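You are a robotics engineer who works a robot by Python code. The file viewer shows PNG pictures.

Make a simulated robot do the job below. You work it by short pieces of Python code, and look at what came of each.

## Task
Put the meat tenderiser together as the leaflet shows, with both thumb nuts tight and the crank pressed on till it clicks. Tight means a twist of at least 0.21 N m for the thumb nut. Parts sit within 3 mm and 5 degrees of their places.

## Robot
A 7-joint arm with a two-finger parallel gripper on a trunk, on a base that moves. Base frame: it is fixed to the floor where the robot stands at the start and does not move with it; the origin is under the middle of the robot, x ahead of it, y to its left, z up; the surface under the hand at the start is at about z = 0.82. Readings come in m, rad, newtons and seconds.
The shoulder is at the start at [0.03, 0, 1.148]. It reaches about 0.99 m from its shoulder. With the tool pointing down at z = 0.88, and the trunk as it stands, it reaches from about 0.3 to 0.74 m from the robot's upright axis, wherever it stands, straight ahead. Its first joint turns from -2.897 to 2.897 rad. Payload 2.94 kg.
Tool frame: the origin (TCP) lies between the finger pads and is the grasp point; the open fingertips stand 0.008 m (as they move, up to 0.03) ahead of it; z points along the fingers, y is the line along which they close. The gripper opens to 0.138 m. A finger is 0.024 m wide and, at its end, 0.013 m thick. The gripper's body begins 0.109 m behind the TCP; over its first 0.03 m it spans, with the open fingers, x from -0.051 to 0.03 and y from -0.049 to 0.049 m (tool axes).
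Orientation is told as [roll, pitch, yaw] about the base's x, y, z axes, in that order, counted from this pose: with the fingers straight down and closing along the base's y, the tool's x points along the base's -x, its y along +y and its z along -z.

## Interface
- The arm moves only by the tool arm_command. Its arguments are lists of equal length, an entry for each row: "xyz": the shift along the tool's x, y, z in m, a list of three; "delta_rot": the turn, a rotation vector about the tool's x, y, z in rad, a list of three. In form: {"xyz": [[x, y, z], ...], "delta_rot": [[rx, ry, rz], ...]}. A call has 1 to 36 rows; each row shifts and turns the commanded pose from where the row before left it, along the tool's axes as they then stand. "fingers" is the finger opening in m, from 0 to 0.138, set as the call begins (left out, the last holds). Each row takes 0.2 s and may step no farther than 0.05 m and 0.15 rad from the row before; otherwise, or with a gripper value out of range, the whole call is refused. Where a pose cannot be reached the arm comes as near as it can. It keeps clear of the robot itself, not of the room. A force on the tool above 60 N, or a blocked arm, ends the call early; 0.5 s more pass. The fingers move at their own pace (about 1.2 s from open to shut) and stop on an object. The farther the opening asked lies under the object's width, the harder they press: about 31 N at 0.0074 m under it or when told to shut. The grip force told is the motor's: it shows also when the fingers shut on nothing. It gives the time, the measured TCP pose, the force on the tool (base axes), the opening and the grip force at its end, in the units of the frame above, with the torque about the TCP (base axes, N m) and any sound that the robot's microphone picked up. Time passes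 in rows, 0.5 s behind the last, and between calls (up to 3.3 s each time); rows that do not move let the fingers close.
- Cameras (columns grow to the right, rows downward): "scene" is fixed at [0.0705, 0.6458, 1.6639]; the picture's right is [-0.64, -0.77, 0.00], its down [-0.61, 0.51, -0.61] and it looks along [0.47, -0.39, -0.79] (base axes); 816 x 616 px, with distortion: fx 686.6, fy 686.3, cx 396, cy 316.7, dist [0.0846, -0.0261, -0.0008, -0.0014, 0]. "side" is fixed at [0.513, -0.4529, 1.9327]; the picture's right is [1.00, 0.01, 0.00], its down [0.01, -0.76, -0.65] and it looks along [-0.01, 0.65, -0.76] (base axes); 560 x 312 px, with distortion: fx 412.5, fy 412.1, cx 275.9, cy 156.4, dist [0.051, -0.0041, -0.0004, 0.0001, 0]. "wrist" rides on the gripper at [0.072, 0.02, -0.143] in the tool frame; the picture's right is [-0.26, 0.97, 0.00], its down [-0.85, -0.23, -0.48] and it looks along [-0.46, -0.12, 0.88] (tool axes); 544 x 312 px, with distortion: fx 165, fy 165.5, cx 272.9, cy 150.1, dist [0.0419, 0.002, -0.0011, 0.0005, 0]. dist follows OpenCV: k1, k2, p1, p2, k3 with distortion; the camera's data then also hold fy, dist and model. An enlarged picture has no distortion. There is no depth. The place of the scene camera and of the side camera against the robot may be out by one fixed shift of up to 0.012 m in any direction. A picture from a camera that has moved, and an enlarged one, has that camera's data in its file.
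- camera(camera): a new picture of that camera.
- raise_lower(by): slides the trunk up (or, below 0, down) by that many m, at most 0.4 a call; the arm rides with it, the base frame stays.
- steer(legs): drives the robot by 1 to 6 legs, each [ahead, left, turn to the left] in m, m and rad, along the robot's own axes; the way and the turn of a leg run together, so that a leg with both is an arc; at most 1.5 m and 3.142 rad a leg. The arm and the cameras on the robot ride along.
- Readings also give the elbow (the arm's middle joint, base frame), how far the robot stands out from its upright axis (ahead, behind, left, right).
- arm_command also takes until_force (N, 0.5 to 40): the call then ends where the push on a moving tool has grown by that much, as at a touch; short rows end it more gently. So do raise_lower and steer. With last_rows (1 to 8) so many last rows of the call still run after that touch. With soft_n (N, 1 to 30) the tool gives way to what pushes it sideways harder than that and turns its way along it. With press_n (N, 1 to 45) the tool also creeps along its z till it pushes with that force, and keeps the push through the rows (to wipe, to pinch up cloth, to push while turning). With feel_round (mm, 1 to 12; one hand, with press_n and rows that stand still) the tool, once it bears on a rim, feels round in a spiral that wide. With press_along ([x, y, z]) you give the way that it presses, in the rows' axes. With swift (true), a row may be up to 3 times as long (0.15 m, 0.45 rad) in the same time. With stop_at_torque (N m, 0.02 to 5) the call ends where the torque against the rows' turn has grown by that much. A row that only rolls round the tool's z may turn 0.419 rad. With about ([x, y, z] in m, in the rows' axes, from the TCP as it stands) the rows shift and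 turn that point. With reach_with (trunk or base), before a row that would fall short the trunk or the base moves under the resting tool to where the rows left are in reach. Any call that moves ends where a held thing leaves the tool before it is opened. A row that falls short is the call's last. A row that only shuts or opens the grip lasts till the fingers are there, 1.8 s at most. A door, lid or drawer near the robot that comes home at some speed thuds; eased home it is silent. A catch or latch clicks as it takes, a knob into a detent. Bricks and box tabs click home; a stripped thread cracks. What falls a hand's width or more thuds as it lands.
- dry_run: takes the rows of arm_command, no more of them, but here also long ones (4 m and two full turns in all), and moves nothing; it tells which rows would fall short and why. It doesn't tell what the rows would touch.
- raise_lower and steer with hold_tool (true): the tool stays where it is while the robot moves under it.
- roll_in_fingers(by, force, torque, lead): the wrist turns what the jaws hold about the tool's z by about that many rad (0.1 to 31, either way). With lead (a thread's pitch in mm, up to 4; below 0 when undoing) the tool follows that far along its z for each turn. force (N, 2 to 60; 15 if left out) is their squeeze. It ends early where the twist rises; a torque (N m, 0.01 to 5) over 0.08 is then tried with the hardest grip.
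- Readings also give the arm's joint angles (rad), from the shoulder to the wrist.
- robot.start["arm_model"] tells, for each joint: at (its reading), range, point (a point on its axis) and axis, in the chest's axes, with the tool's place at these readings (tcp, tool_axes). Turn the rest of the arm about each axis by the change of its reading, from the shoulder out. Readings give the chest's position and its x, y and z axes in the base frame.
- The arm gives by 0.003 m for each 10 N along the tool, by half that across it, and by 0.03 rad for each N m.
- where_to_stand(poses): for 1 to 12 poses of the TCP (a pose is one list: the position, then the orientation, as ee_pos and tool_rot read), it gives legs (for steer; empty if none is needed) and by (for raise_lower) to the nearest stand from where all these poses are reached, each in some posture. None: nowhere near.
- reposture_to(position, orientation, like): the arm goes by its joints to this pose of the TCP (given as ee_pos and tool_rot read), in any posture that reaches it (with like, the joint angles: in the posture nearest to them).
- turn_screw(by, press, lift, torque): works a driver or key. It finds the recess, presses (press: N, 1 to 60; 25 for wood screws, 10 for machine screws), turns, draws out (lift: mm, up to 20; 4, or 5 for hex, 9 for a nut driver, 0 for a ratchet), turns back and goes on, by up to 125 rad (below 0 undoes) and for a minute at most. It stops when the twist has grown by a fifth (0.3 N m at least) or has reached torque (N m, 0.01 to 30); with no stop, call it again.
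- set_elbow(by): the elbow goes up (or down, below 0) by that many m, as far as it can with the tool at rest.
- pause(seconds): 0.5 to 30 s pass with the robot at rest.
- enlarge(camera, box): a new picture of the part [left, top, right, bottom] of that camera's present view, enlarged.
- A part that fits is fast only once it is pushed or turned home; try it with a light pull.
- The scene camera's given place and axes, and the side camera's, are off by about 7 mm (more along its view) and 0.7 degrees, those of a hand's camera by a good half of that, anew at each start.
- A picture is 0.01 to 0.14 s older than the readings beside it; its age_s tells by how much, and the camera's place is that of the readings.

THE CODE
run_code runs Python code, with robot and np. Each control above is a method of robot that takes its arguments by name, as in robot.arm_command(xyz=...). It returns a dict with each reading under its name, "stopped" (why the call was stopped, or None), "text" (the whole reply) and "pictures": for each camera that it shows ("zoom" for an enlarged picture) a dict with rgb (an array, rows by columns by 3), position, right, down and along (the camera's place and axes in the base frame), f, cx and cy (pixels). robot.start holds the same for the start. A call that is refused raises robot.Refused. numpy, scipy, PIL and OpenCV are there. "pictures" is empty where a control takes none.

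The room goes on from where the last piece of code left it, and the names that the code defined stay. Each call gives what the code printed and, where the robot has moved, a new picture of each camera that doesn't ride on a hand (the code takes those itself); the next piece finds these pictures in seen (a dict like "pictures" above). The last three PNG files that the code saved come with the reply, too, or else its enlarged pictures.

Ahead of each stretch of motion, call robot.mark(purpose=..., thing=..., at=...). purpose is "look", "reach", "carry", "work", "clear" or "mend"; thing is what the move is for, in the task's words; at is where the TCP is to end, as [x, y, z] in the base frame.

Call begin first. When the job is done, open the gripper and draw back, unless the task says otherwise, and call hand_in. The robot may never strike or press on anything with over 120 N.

Request:
begin()

```text
The code runs in /workdir/runs/start0.
t: 0.0
ee_pos: [0.3972, 0.1714, 1.1434]
tool_rot: [0.0, -0.001, -0.001]
wrist_force: [0.1, 0.8, -0.4]
wrist_torque: [-0.01, 0.0, 0.01]
grip_width: 0.1382
finger_force: 0.1
joint angles: [-0.66, 0.087, -0.236, 1.836, 0.023, 1.22, 0.417]
elbow: [0.0869, 0.0306, 1.5039]
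trunk travel left (down, up): [-0.369, 0.085]
robot x, y, heading: [0.0009, 0.0004, -0.004]
stands out: [0.448, 0.283, 0.289, 0.283]
chest position: [0.0004, -0.0002, 1.1482]
chest axes: [[1.0, 0.0, 0.0], [0.0, 1.0, 0.0], [0.0, 0.0, 1.0]]
at 0 s; pictures: scene, side
```

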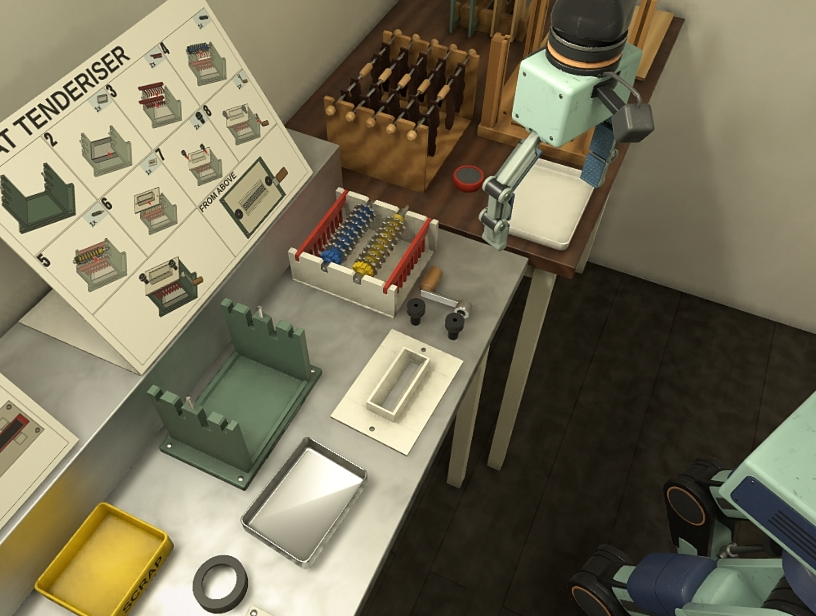

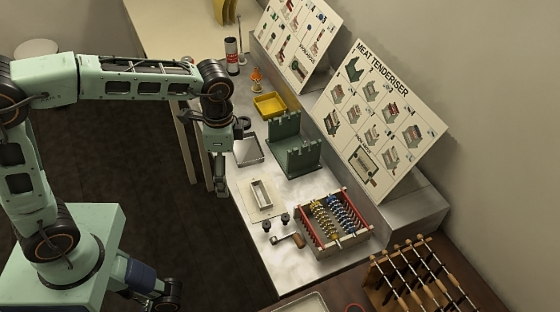

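```python
from PIL import Image
import cv2
print(robot.start.keys())
print(robot.start['arm_model'])
def save(p,name): Image.fromarray(p['rgb'].astype(np.uint8)).save(name)
def zoom(cam,box,name):
    r=robot.enlarge(camera=cam,box=box); p=r['pictures']['zoom']; save(p,name); return p
p=zoom('scene',[0,0,320,380],'a.png'); print(p['rgb'].shape,{k:v for k,v in p.items() if k!='rgb'})
p=zoom('side',[305,30,455,210],'b.png')
w=robot.camera(camera='wrist')['pictures']['wrist']; save(w,'c.png'); print({k:v for k,v in w.items() if k!='rgb'})
```

```text
dict_keys(['stopped', 'text', 't', 'ee_pos', 'tool_rot', 'wrist_force', 'wrist_torque', 'grip_width', 'finger_force', 'joint angles', 'elbow', 'trunk travel left (down, up)', 'robot x, y, heading', 'stands out', 'chest position', 'chest axes', 'pictures', 'arm_model'])
{'at': [-0.66061, 0.08744, -0.23632, 1.83678, 0.02199, 1.21981, 0.41766], 'range': [[-2.86234, 2.86234], [-1.46608, 2.05949], [-2.56563, 2.56563], [0.03491, 2.56563], [-2.86234, 2.86234], [-2.00713, 2.00713], [-3.00197, 3.00197]], 'point': [[0.03, 0.0, -0.14], [0.03, 0.0, 0.0], [0.0375, 0.0058, 0.1076], [0.0859, 0.0333, 0.3557], [0.1925, 0.0814, 0.3493], [0.3968, 0.172, 0.2675], [0.3968, 0.1721, 0.1975]], 'axis': [[0.0, 0.0, -1.0], [-0.6135, 0.7897, 0.0], [0.069, 0.0536, 0.9962], [-0.4123, 0.9108, -0.0204], [0.8583, 0.3808, -0.3439], [-0.4055, 0.9141, 0.0001], [0.0, 0.0001, -1.0]], 'slides': [False, False, False, False, False, False, False], 'tcp': [0.3968, 0.1721, -0.0045], 'tool_axes': [[-1.0, 0.0001, 0.0], [0.0001, 1.0, 0.0001], [0.0, 0.0001, -1.0]]}
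(612, 816, 3) {'position': array([0.0705, 0.6458, 1.6639]), 'right': array([-0.6418, -0.7669,  0.    ]), 'down': array([-0.6075,  0.5085, -0.6102]), 'along': array([ 0.468 , -0.3916, -0.7922]), 'f': 1122.7, 'cx': 681.5, 'cy': 508.6, 'age_s': 0.099}
{'position': array([0.324 , 0.1927, 1.286 ]), 'right': array([ 2.628e-01,  9.649e-01, -2.000e-04]), 'down': array([ 0.8487, -0.231 ,  0.4757]), 'along': array([ 0.4589, -0.1252, -0.8796]), 'f': 165.0, 'cx': 272.9, 'cy': 150.1, 'fy': 165.5, 'dist': array([ 0.0419,  0.002 , -0.0011,  0.0005,  0.    ]), 'model': 'radial', 'age_s': 0.105}
at 0 s; pictures: a.png, b.png, c.png
```

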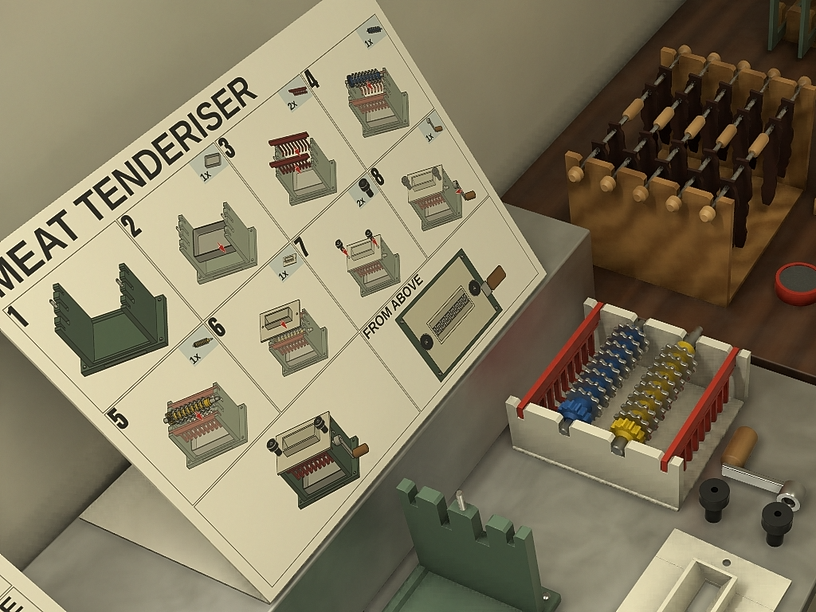

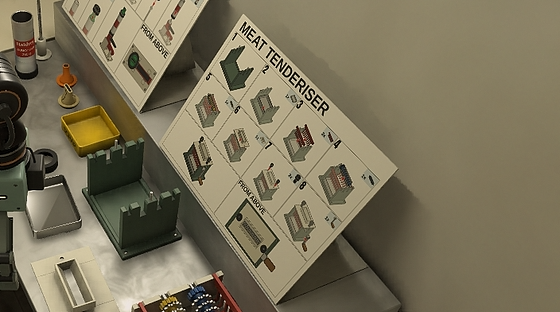

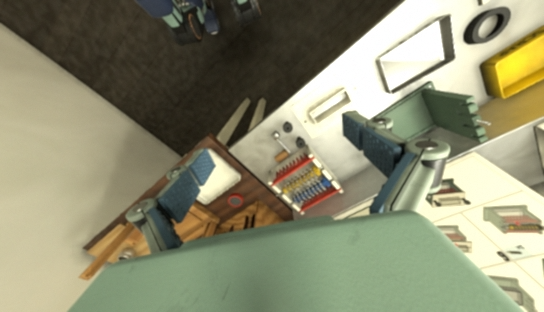

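```python
p=zoom('scene',[0,120,140,240],'a.png')
p=zoom('scene',[110,15,246,135],'b.png')
p=zoom('scene',[55,180,191,300],'c.png')
```

```text
at 0 s; pictures: a.png, b.png, c.png
```

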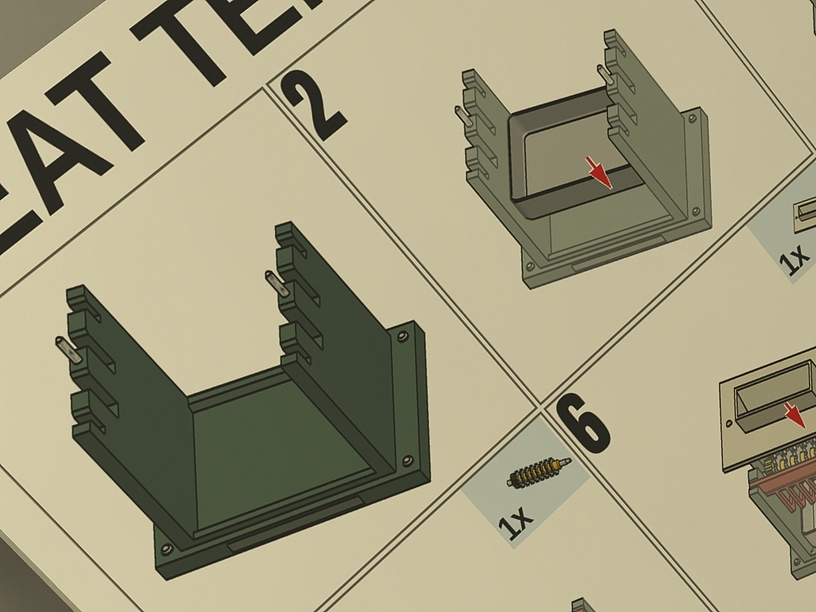

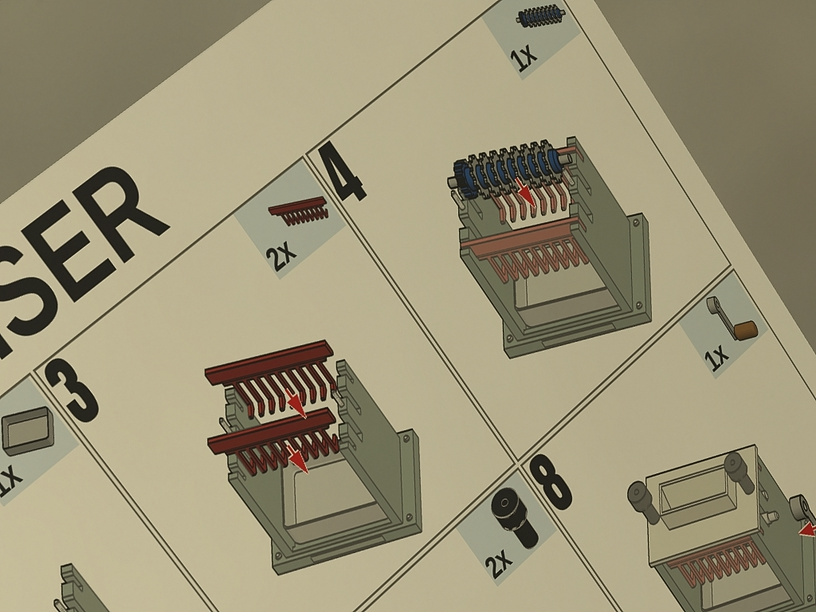

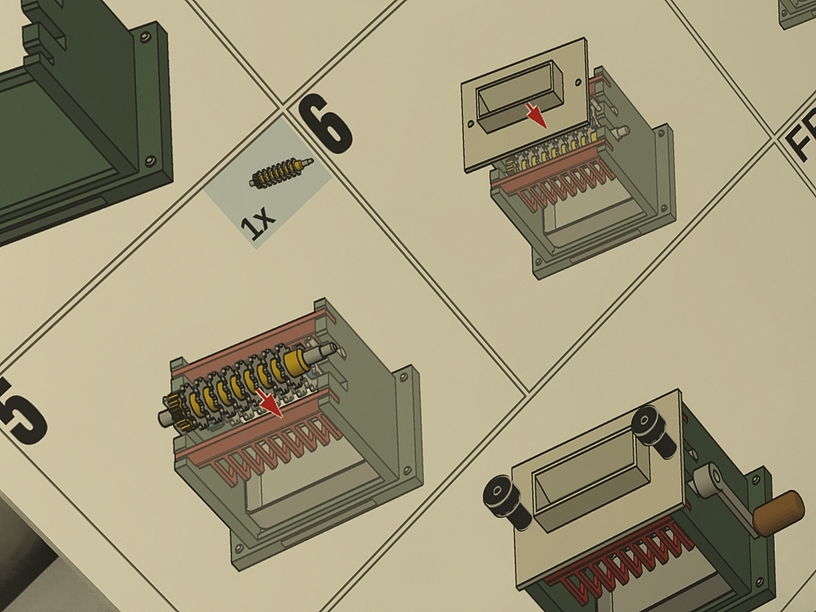

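```python
p=zoom('scene',[160,90,296,192],'a.png')
p=zoom('scene',[185,145,321,247],'b.png')
p=zoom('scene',[110,235,246,337],'c.png')
```

```text
at 0 s; pictures: a.png, b.png, c.png
```

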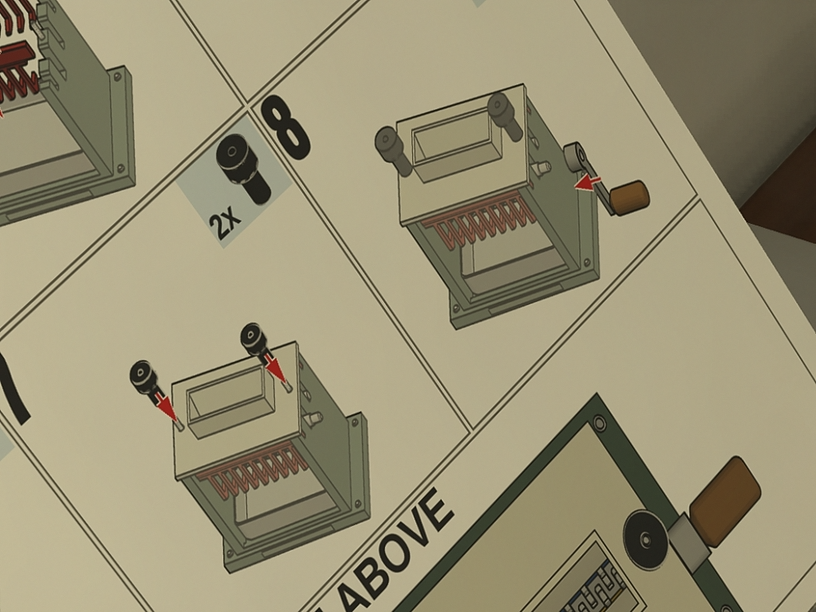

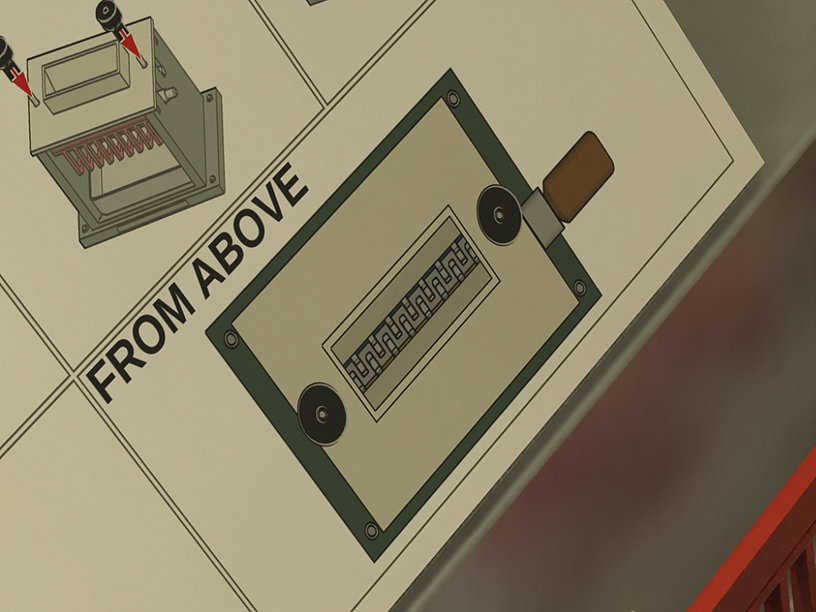

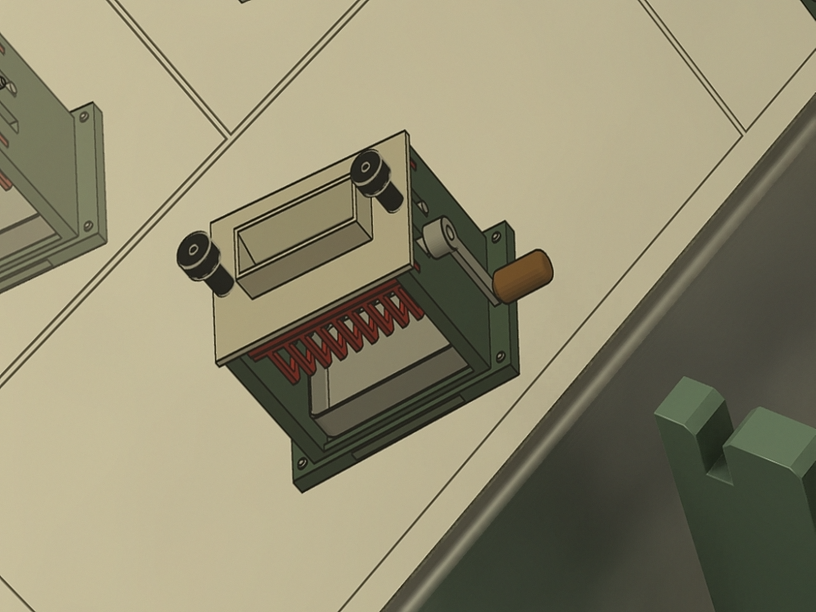

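```python
Z={}
Z['frame']=zoom('scene',[110,290,380,495],'a.png')
Z['rack']=zoom('scene',[275,180,455,315],'b.png')
Z['crank']=zoom('scene',[370,250,506,352],'c.png')
```

```text
at 0 s; pictures: a.png, b.png, c.png
```

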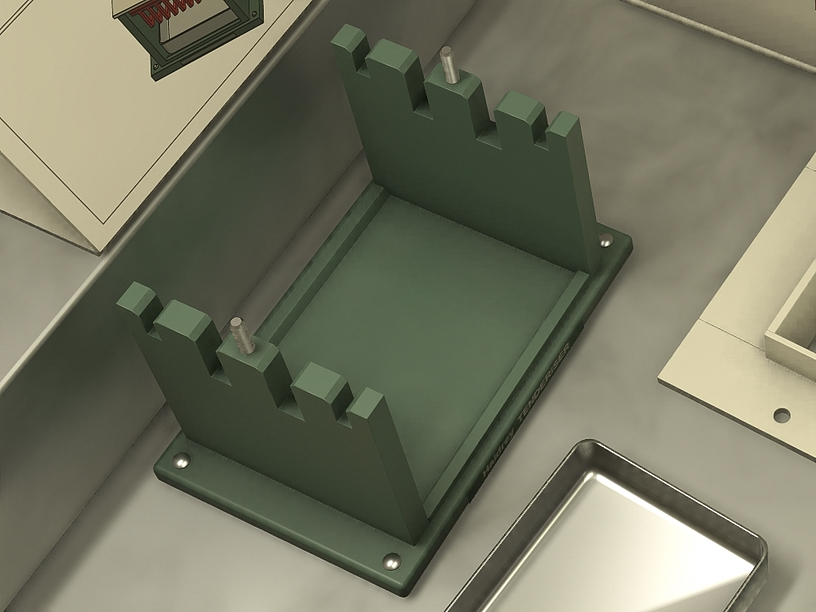

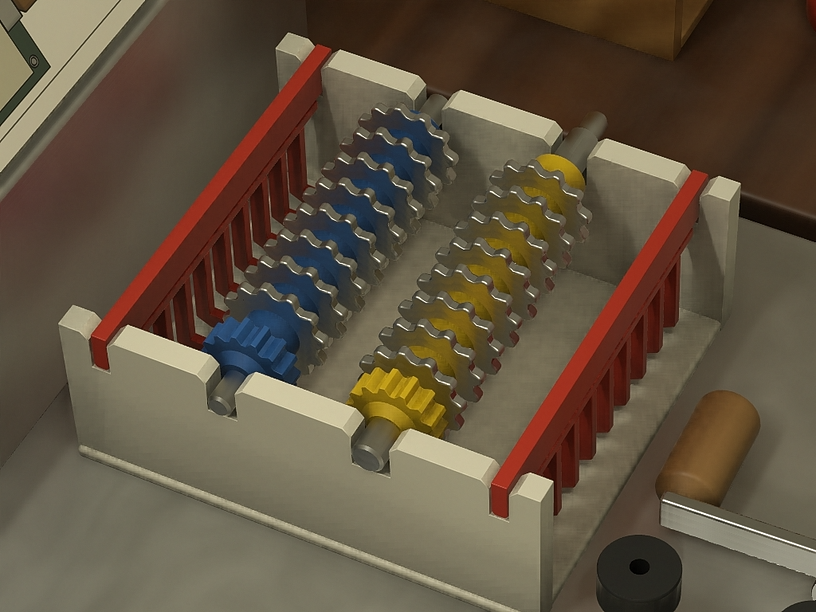

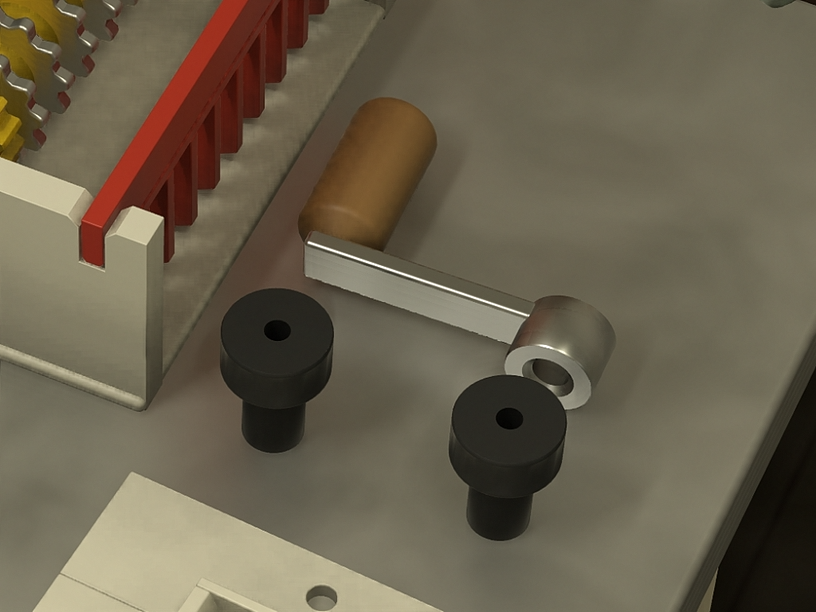

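```python
Z['sframe']=zoom('side',[240,105,350,185],'a.png')
Z['srack']=zoom('side',[280,185,390,262],'b.png')
Z['scrank']=zoom('side',[235,203,328,255],'c.png')
```

```text
at 0 s; pictures: a.png, b.png, c.png
```

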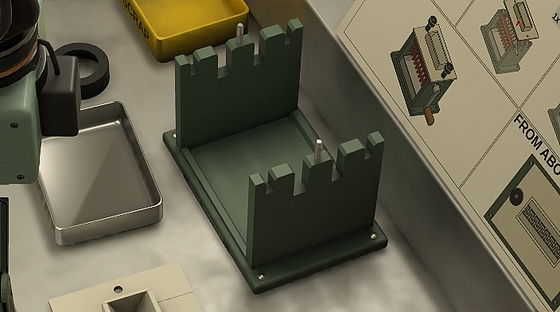

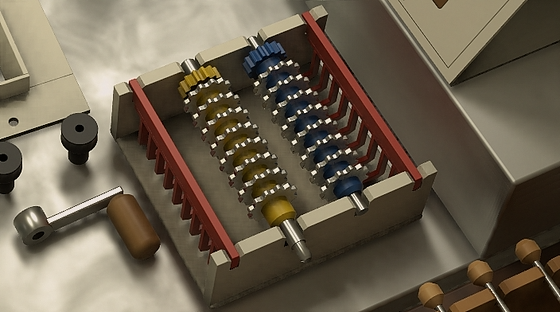

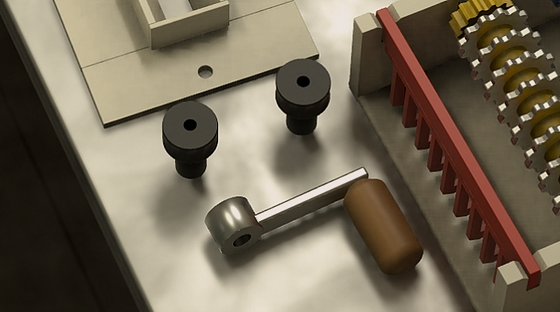

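```python
np.set_printoptions(precision=4,suppress=True,linewidth=150)
from scipy.spatial.transform import Rotation as Rot
from scipy.optimize import least_squares
def camR(p):
    M=np.stack([p['right'],p['down'],p['along']],1).astype(float)
    u,s,vt=np.linalg.svd(M); return u@vt
def K(p): return np.array([[p['f'],0,p['cx']],[0,p.get('fy',p['f']),p['cy']],[0,0,1.]])
def ray(p,uv):
    d=p.get('dist',None)
    n=cv2.undistortPoints(np.array([[uv]],float),K(p),None if d is None else np.array(d,float))[0,0]
    v=camR(p)@np.array([n[0],n[1],1.]); return np.array(p['position'],float),v/np.linalg.norm(v)
def proj(p,X):
    X=np.atleast_2d(np.array(X,float)); c=(X-p['position'])@camR(p)
    d=p.get('dist',None)
    uv,_=cv2.projectPoints(c.reshape(-1,1,3),np.zeros(3),np.zeros(3),K(p),np.zeros(5) if d is None else np.array(d,float))
    return uv.reshape(-1,2)
def onz(p,uv,z):
    o,v=ray(p,uv); return o+v*(z-o[2])/v[2]
def tri(*obs):
    A=np.zeros((3,3));b=np.zeros(3);rs=[ray(p,uv) for p,uv in obs]
    for o,v in rs:
        P=np.eye(3)-np.outer(v,v);A+=P;b+=P@o
    X=np.linalg.solve(A,b)
    return X,[ (np.eye(3)-np.outer(v,v))@(X-o)*1000 for o,v in rs][0]
for n,a,b in [('stud-',('frame',(446,49)),('sframe',(319,142))),('stud+',('frame',(237,321)),('sframe',(240,25))),
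 ('scr+-',('frame',(392,561)),('sframe',(175,134))),('scr--',('frame',(605,240)),('sframe',(261,276))),
 ('nutA',('crank',(277,330)),('scrank',(303,81))),('nutB',('crank',(509,418)),('scrank',(190,125))),('hole',('crank',(321,597)),('scrank',(205,71)))]:
    print(n,tri((Z[a[0]],a[1]),(Z[b[0]],b[1])))
Z['w1']=zoom('scene',[205,285,341,387],'a.png')
Z['w2']=zoom('scene',[135,375,291,492],'b.png')
Z['cover']=zoom('scene',[315,322,495,457],'c.png')
```

```text
stud- (array([0.5958, 0.4293, 0.9803]), array([-1.5533, -0.8598, -0.9272]))
stud+ (array([0.5327, 0.5642, 0.9822]), array([-1.9325, -1.081 , -1.1903]))
scr+- (array([0.4757, 0.5572, 0.8518]), array([-2.5053, -1.2997, -1.1195]))
scr-- (array([0.552 , 0.3937, 0.8494]), array([-1.4793, -0.759 , -0.6435]))
nutA (array([0.5341, 0.2186, 0.874 ]), array([-0.5364, -0.2595, -0.1749]))
nutB (array([0.4782, 0.193 , 0.8731]), array([-0.4997, -0.2324, -0.1249]))
hole (array([0.4843, 0.2461, 0.8395]), array([-0.8461, -0.3993, -0.2322]))
at 0 s; pictures: a.png, b.png, c.png
```

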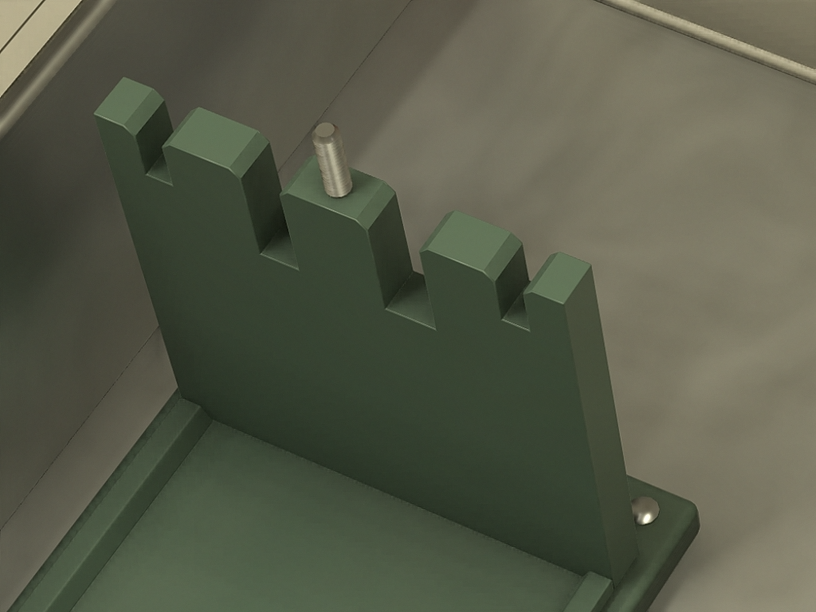

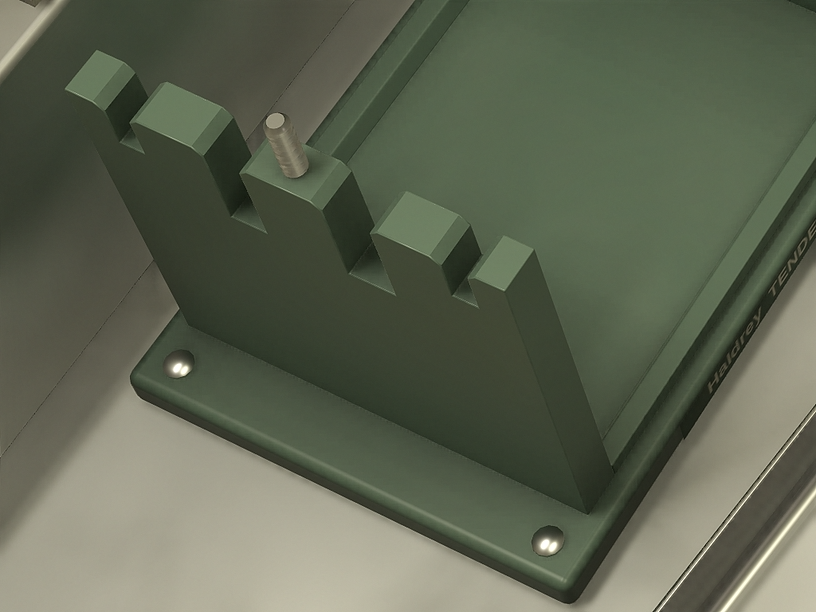

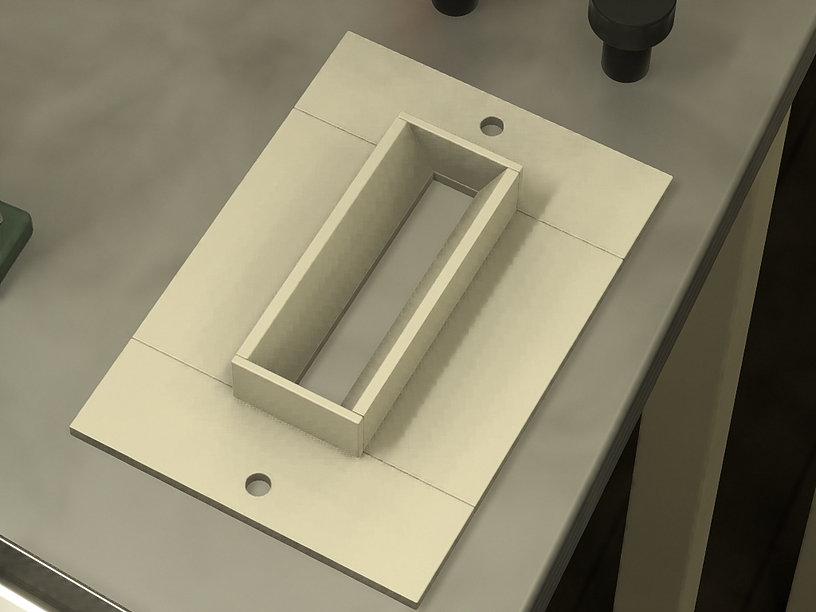

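```python
Z['sw1']=zoom('side',[255,132,348,184],'a.png')
Z['sw2']=zoom('side',[235,102,328,154],'b.png')
Z['scover']=zoom('side',[210,168,310,224],'c.png')
for n in 'abc':
    im=Image.open(n+'.png'); im.resize((im.width*2,im.height*2),Image.BICUBIC).save(n+'.png')
```

```text
at 0 s; pictures: a.png, b.png, c.png
```

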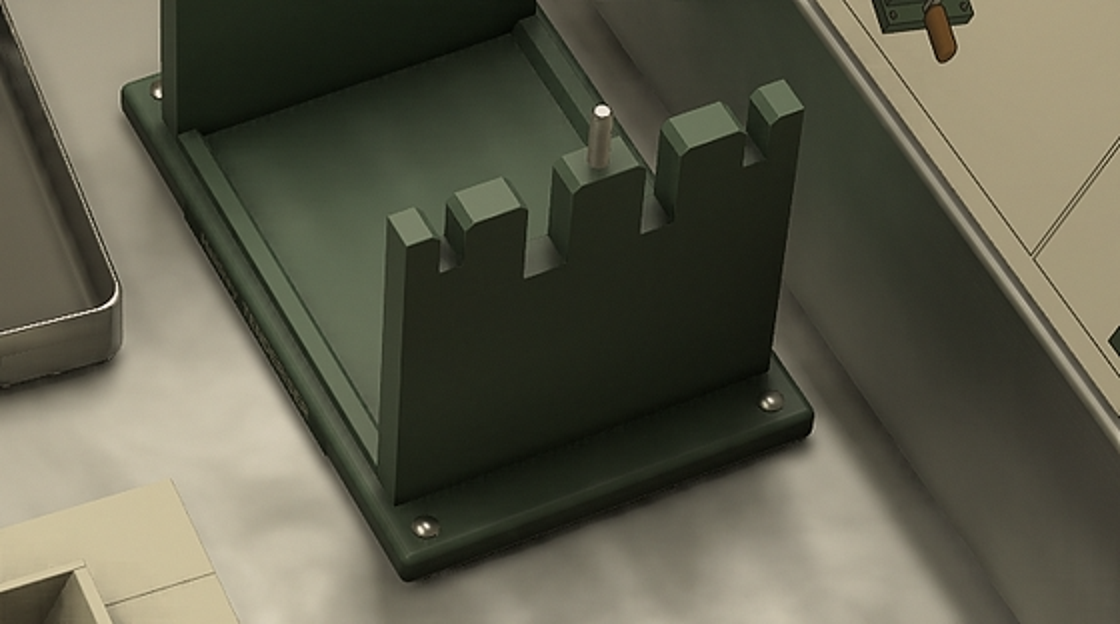

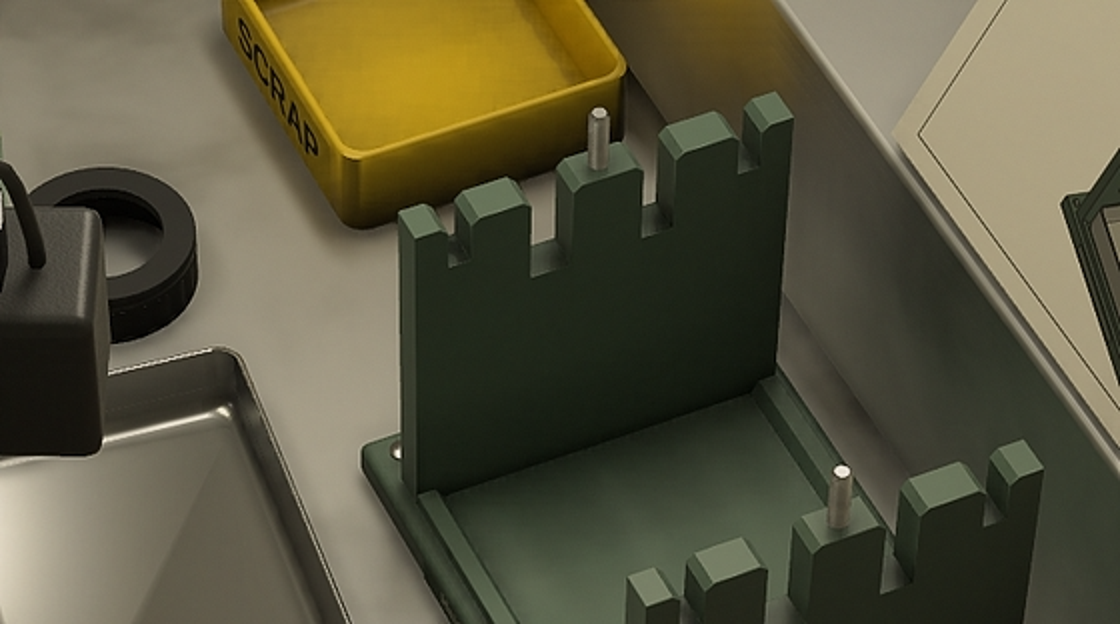

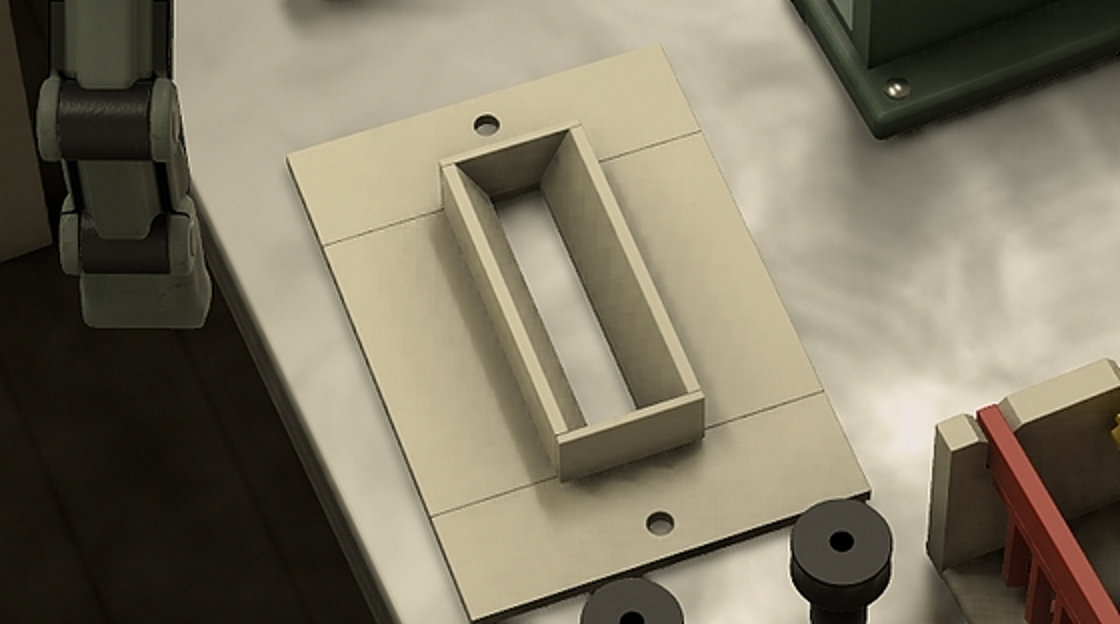

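```python
def zoom2(cam,box,name):
    p=zoom(cam,box,name)
    if cam=='side':
        p=dict(p); p['rgb']=cv2.resize(p['rgb'].astype(np.uint8),None,fx=2,fy=2,interpolation=cv2.INTER_CUBIC); p['f']*=2; p['cx']=p['cx']*2+.5; p['cy']=p['cy']*2+.5; save(p,name)
    return p
def up2(p):
    p=dict(p); p['rgb']=cv2.resize(p['rgb'].astype(np.uint8),None,fx=2,fy=2,interpolation=cv2.INTER_CUBIC); p['f']*=2; p['cx']=p['cx']*2+.5; p['cy']=p['cy']*2+.5; return p
for k in ['sw1','sw2','scover']: Z[k]=up2(Z[k])
Z['g0']=zoom2('scene',[460,125,640,260],'a.png')
Z['sg0']=zoom2('side',[160,135,280,202],'b.png')
Z['g0b']=zoom2('scene',[480,20,680,170],'c.png')
print(robot.start['ee_pos'],robot.start['tool_rot'])
for k in ['g0','sg0']:
    print(proj(Z[k],[[.3972,.1714+s*.069,1.1434-.008] for s in (-1,1)]))
```

```text
[0.3972, 0.1714, 1.1434] [0.0, -0.001, -0.001]
[[538.265  259.9549]
 [145.8623 515.7106]]
[[644.6347 584.2111]
 [687.323  171.7947]]
at 0 s; pictures: a.png, b.png, c.png
```

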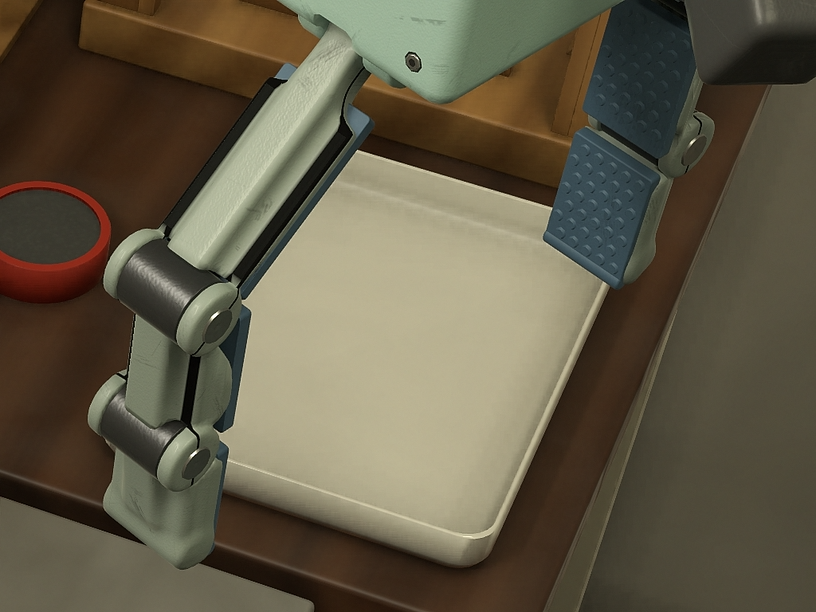

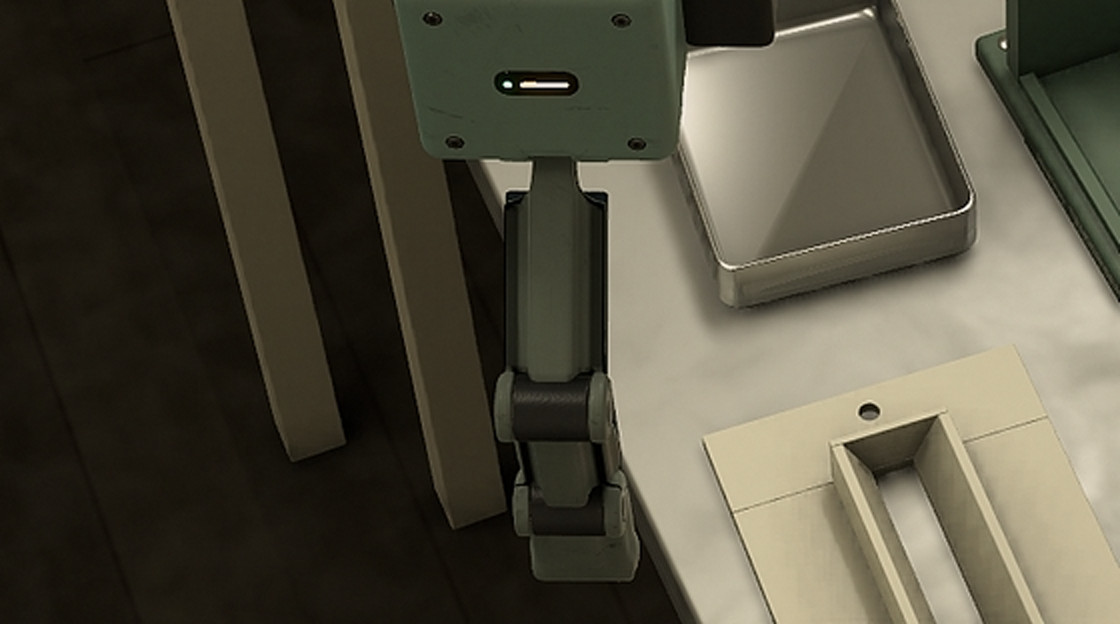

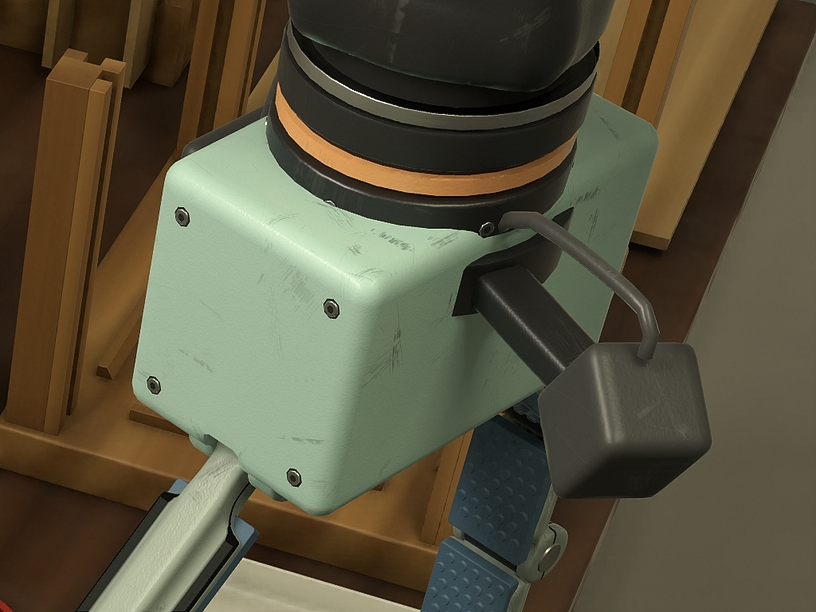

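```python
Z['tray']=zoom2('scene',[210,430,400,572],'a.png')
Z['stray']=zoom2('side',[205,122,298,174],'b.png')
Z['srack2']=zoom2('side',[270,185,400,262],'c.png')
```

```text
at 0 s; pictures: a.png, b.png, c.png
```

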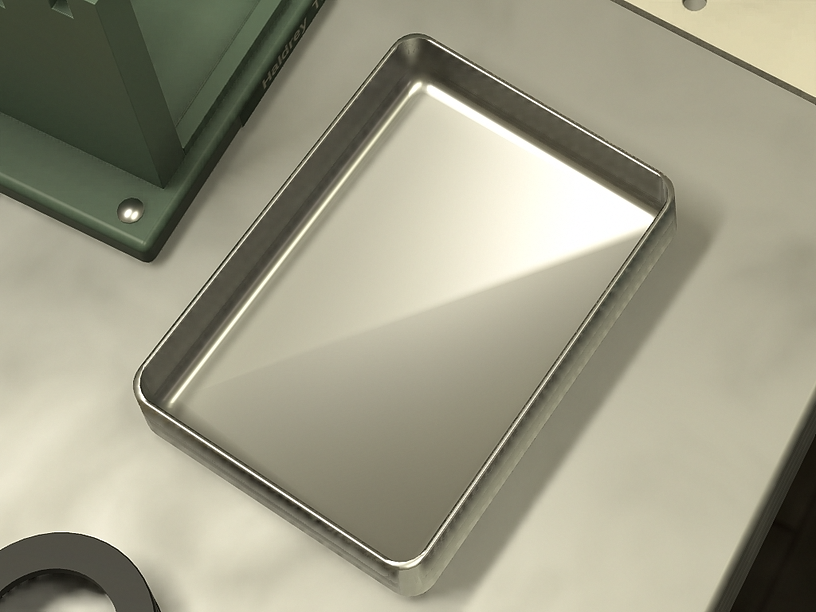

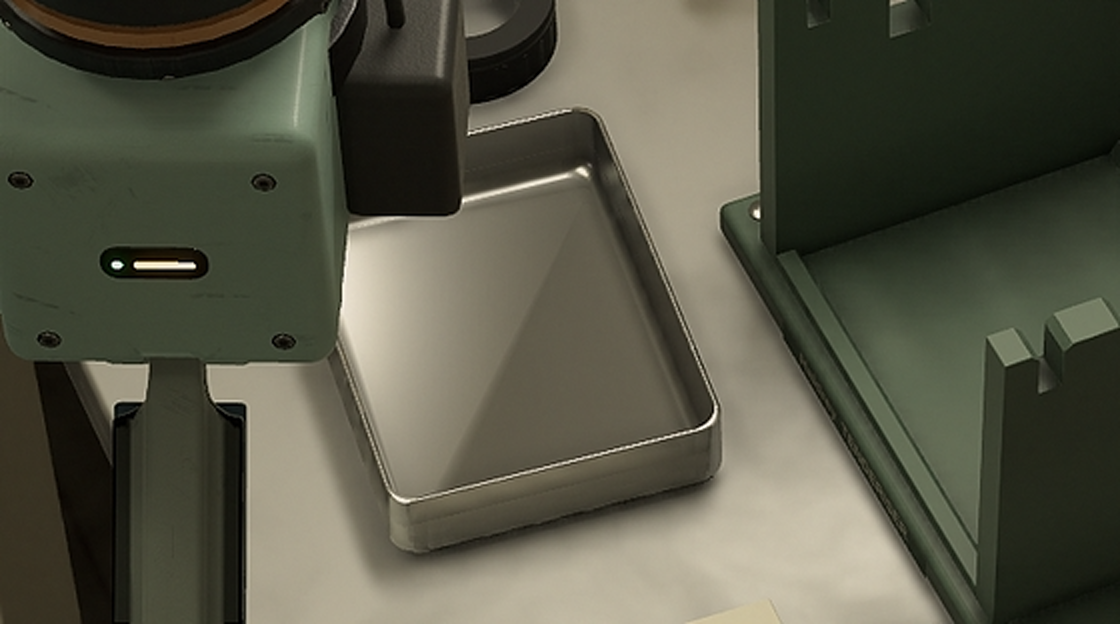

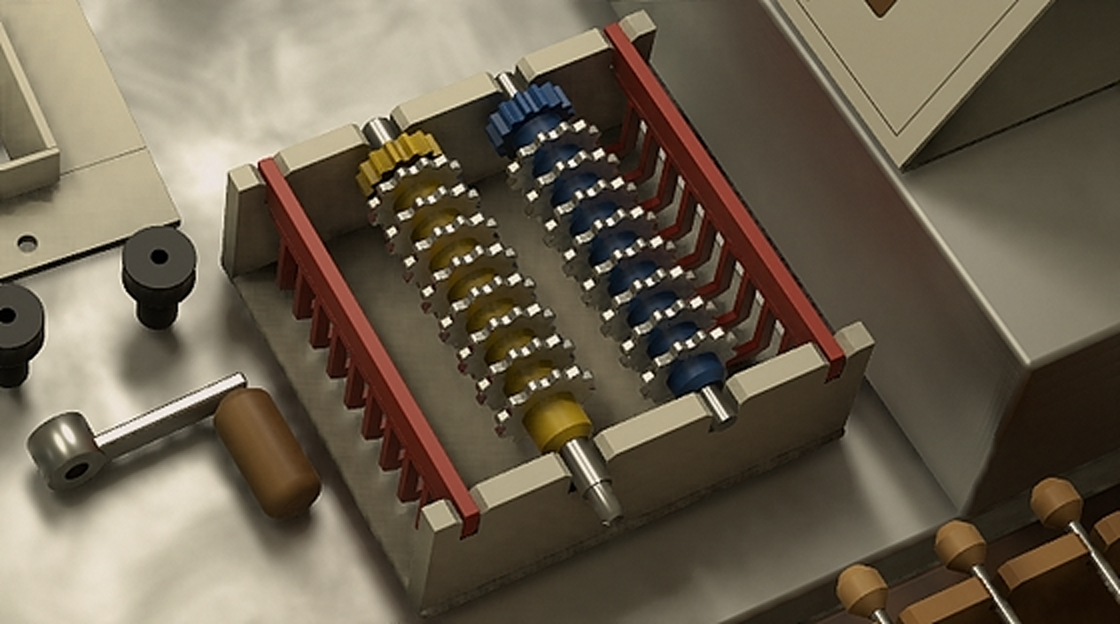

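```python
def zoom2(cam,box,name):
    r=robot.enlarge(camera=cam,box=[int(round(b)) for b in box]); p=dict(r['pictures']['zoom'])
    if cam!='scene': p=up2(p)
    p['cam']=cam; p['ee']=(np.array(LAST['ee_pos']),np.array(LAST['tool_rot']))
    save(p,name); return p
LAST=robot.start
for k,p in Z.items():
    p=dict(p); p['cam']='scene' if abs(p['position'][0]-0.0705)<1e-3 else 'side'; p['ee']=(np.array(LAST['ee_pos']),np.array(LAST['tool_rot'])); Z[k]=p
Z['w0a']=zoom2('wrist',[255,80,375,165],'a.png')
Z['w0b']=zoom2('wrist',[385,72,505,148],'b.png')
Z['w0c']=zoom2('wrist',[245,142,365,218],'c.png')
print({k:v for k,v in Z['w0a'].items() if k!='rgb'})
print(robot.enlarge(camera='wrist',box=[0,0,100,100])['text'])
```

```text
{'position': array([0.324 , 0.1927, 1.286 ]), 'right': array([ 0.2628,  0.9649, -0.0002]), 'down': array([ 0.8487, -0.231 ,  0.4757]), 'along': array([ 0.4589, -0.1252, -0.8796]), 'f': 1230.8, 'cx': 236.5, 'cy': 516.9, 'age_s': 0.105, 'cam': 'wrist', 'ee': (array([0.3972, 0.1714, 1.1434]), array([ 0.   , -0.001, -0.001]))}
3.34 times; it has an f, cx and cy of its own
at 0 s; pictures: a.png, b.png, c.png
```

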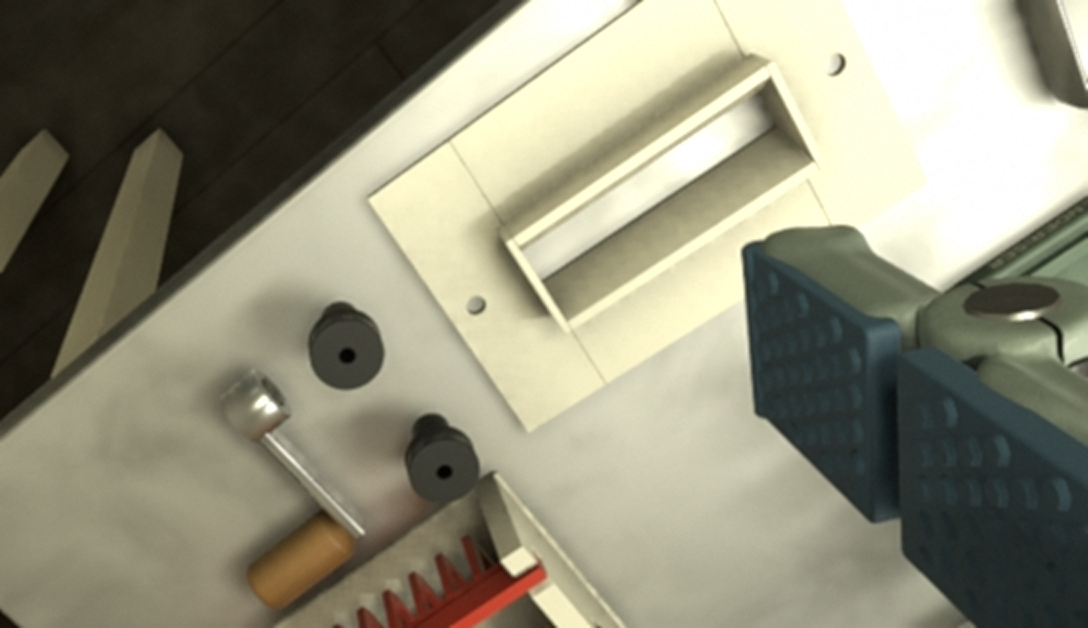

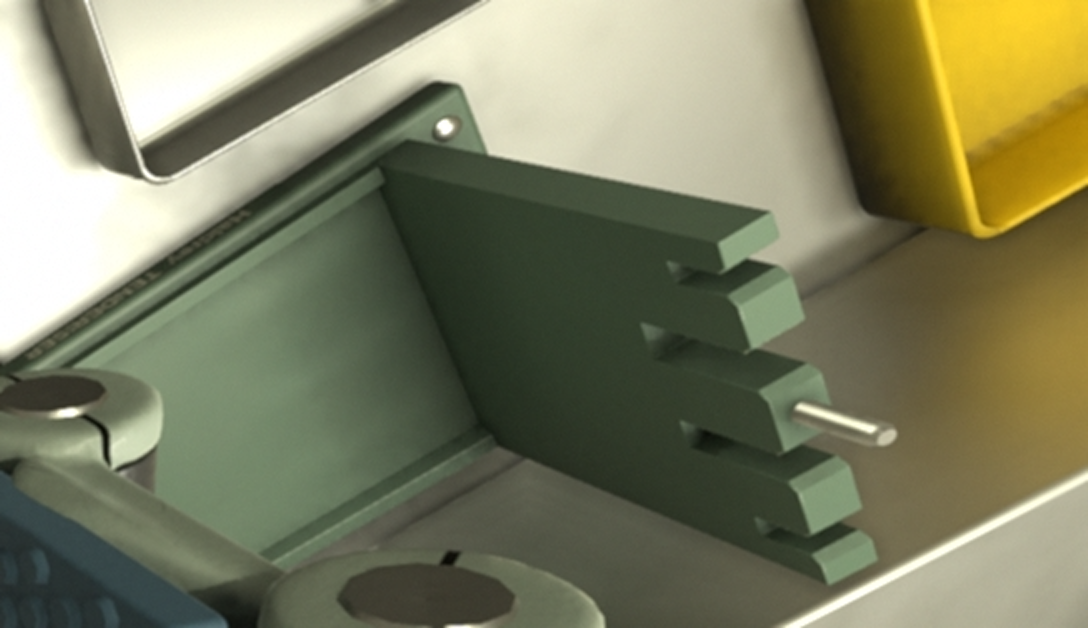

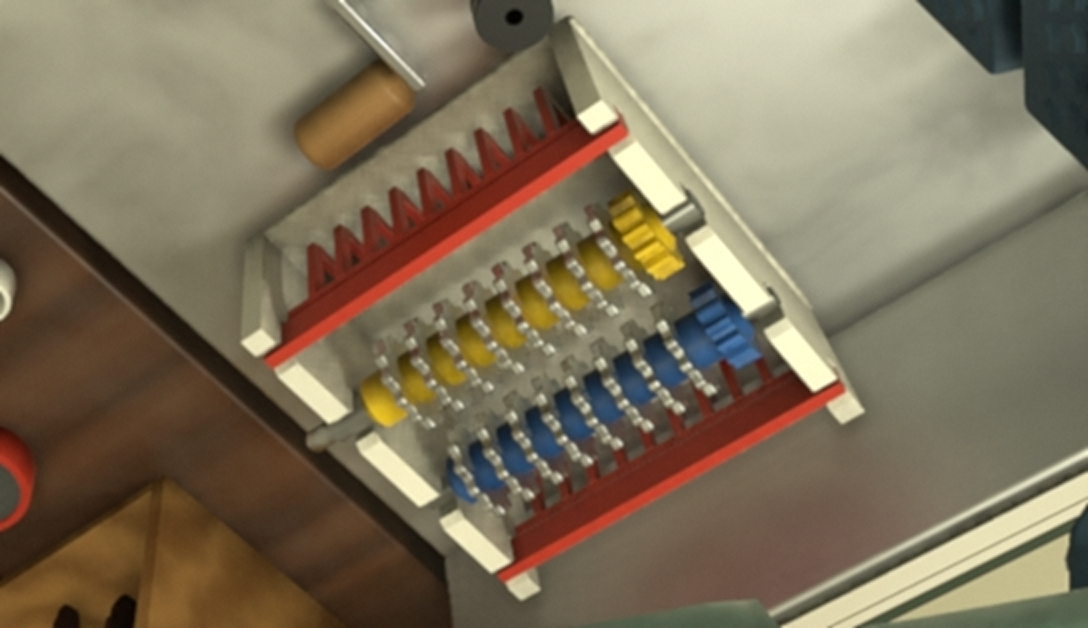

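```python
Z['w0f1']=zoom2('wrist',[115,145,235,225],'a.png')
Z['w0f2']=zoom2('wrist',[330,100,460,180],'b.png')
Z['tipS']=zoom2('scene',[380,195,420,225],'c.png')
```

```text
at 0 s; pictures: a.png, b.png, c.png
```

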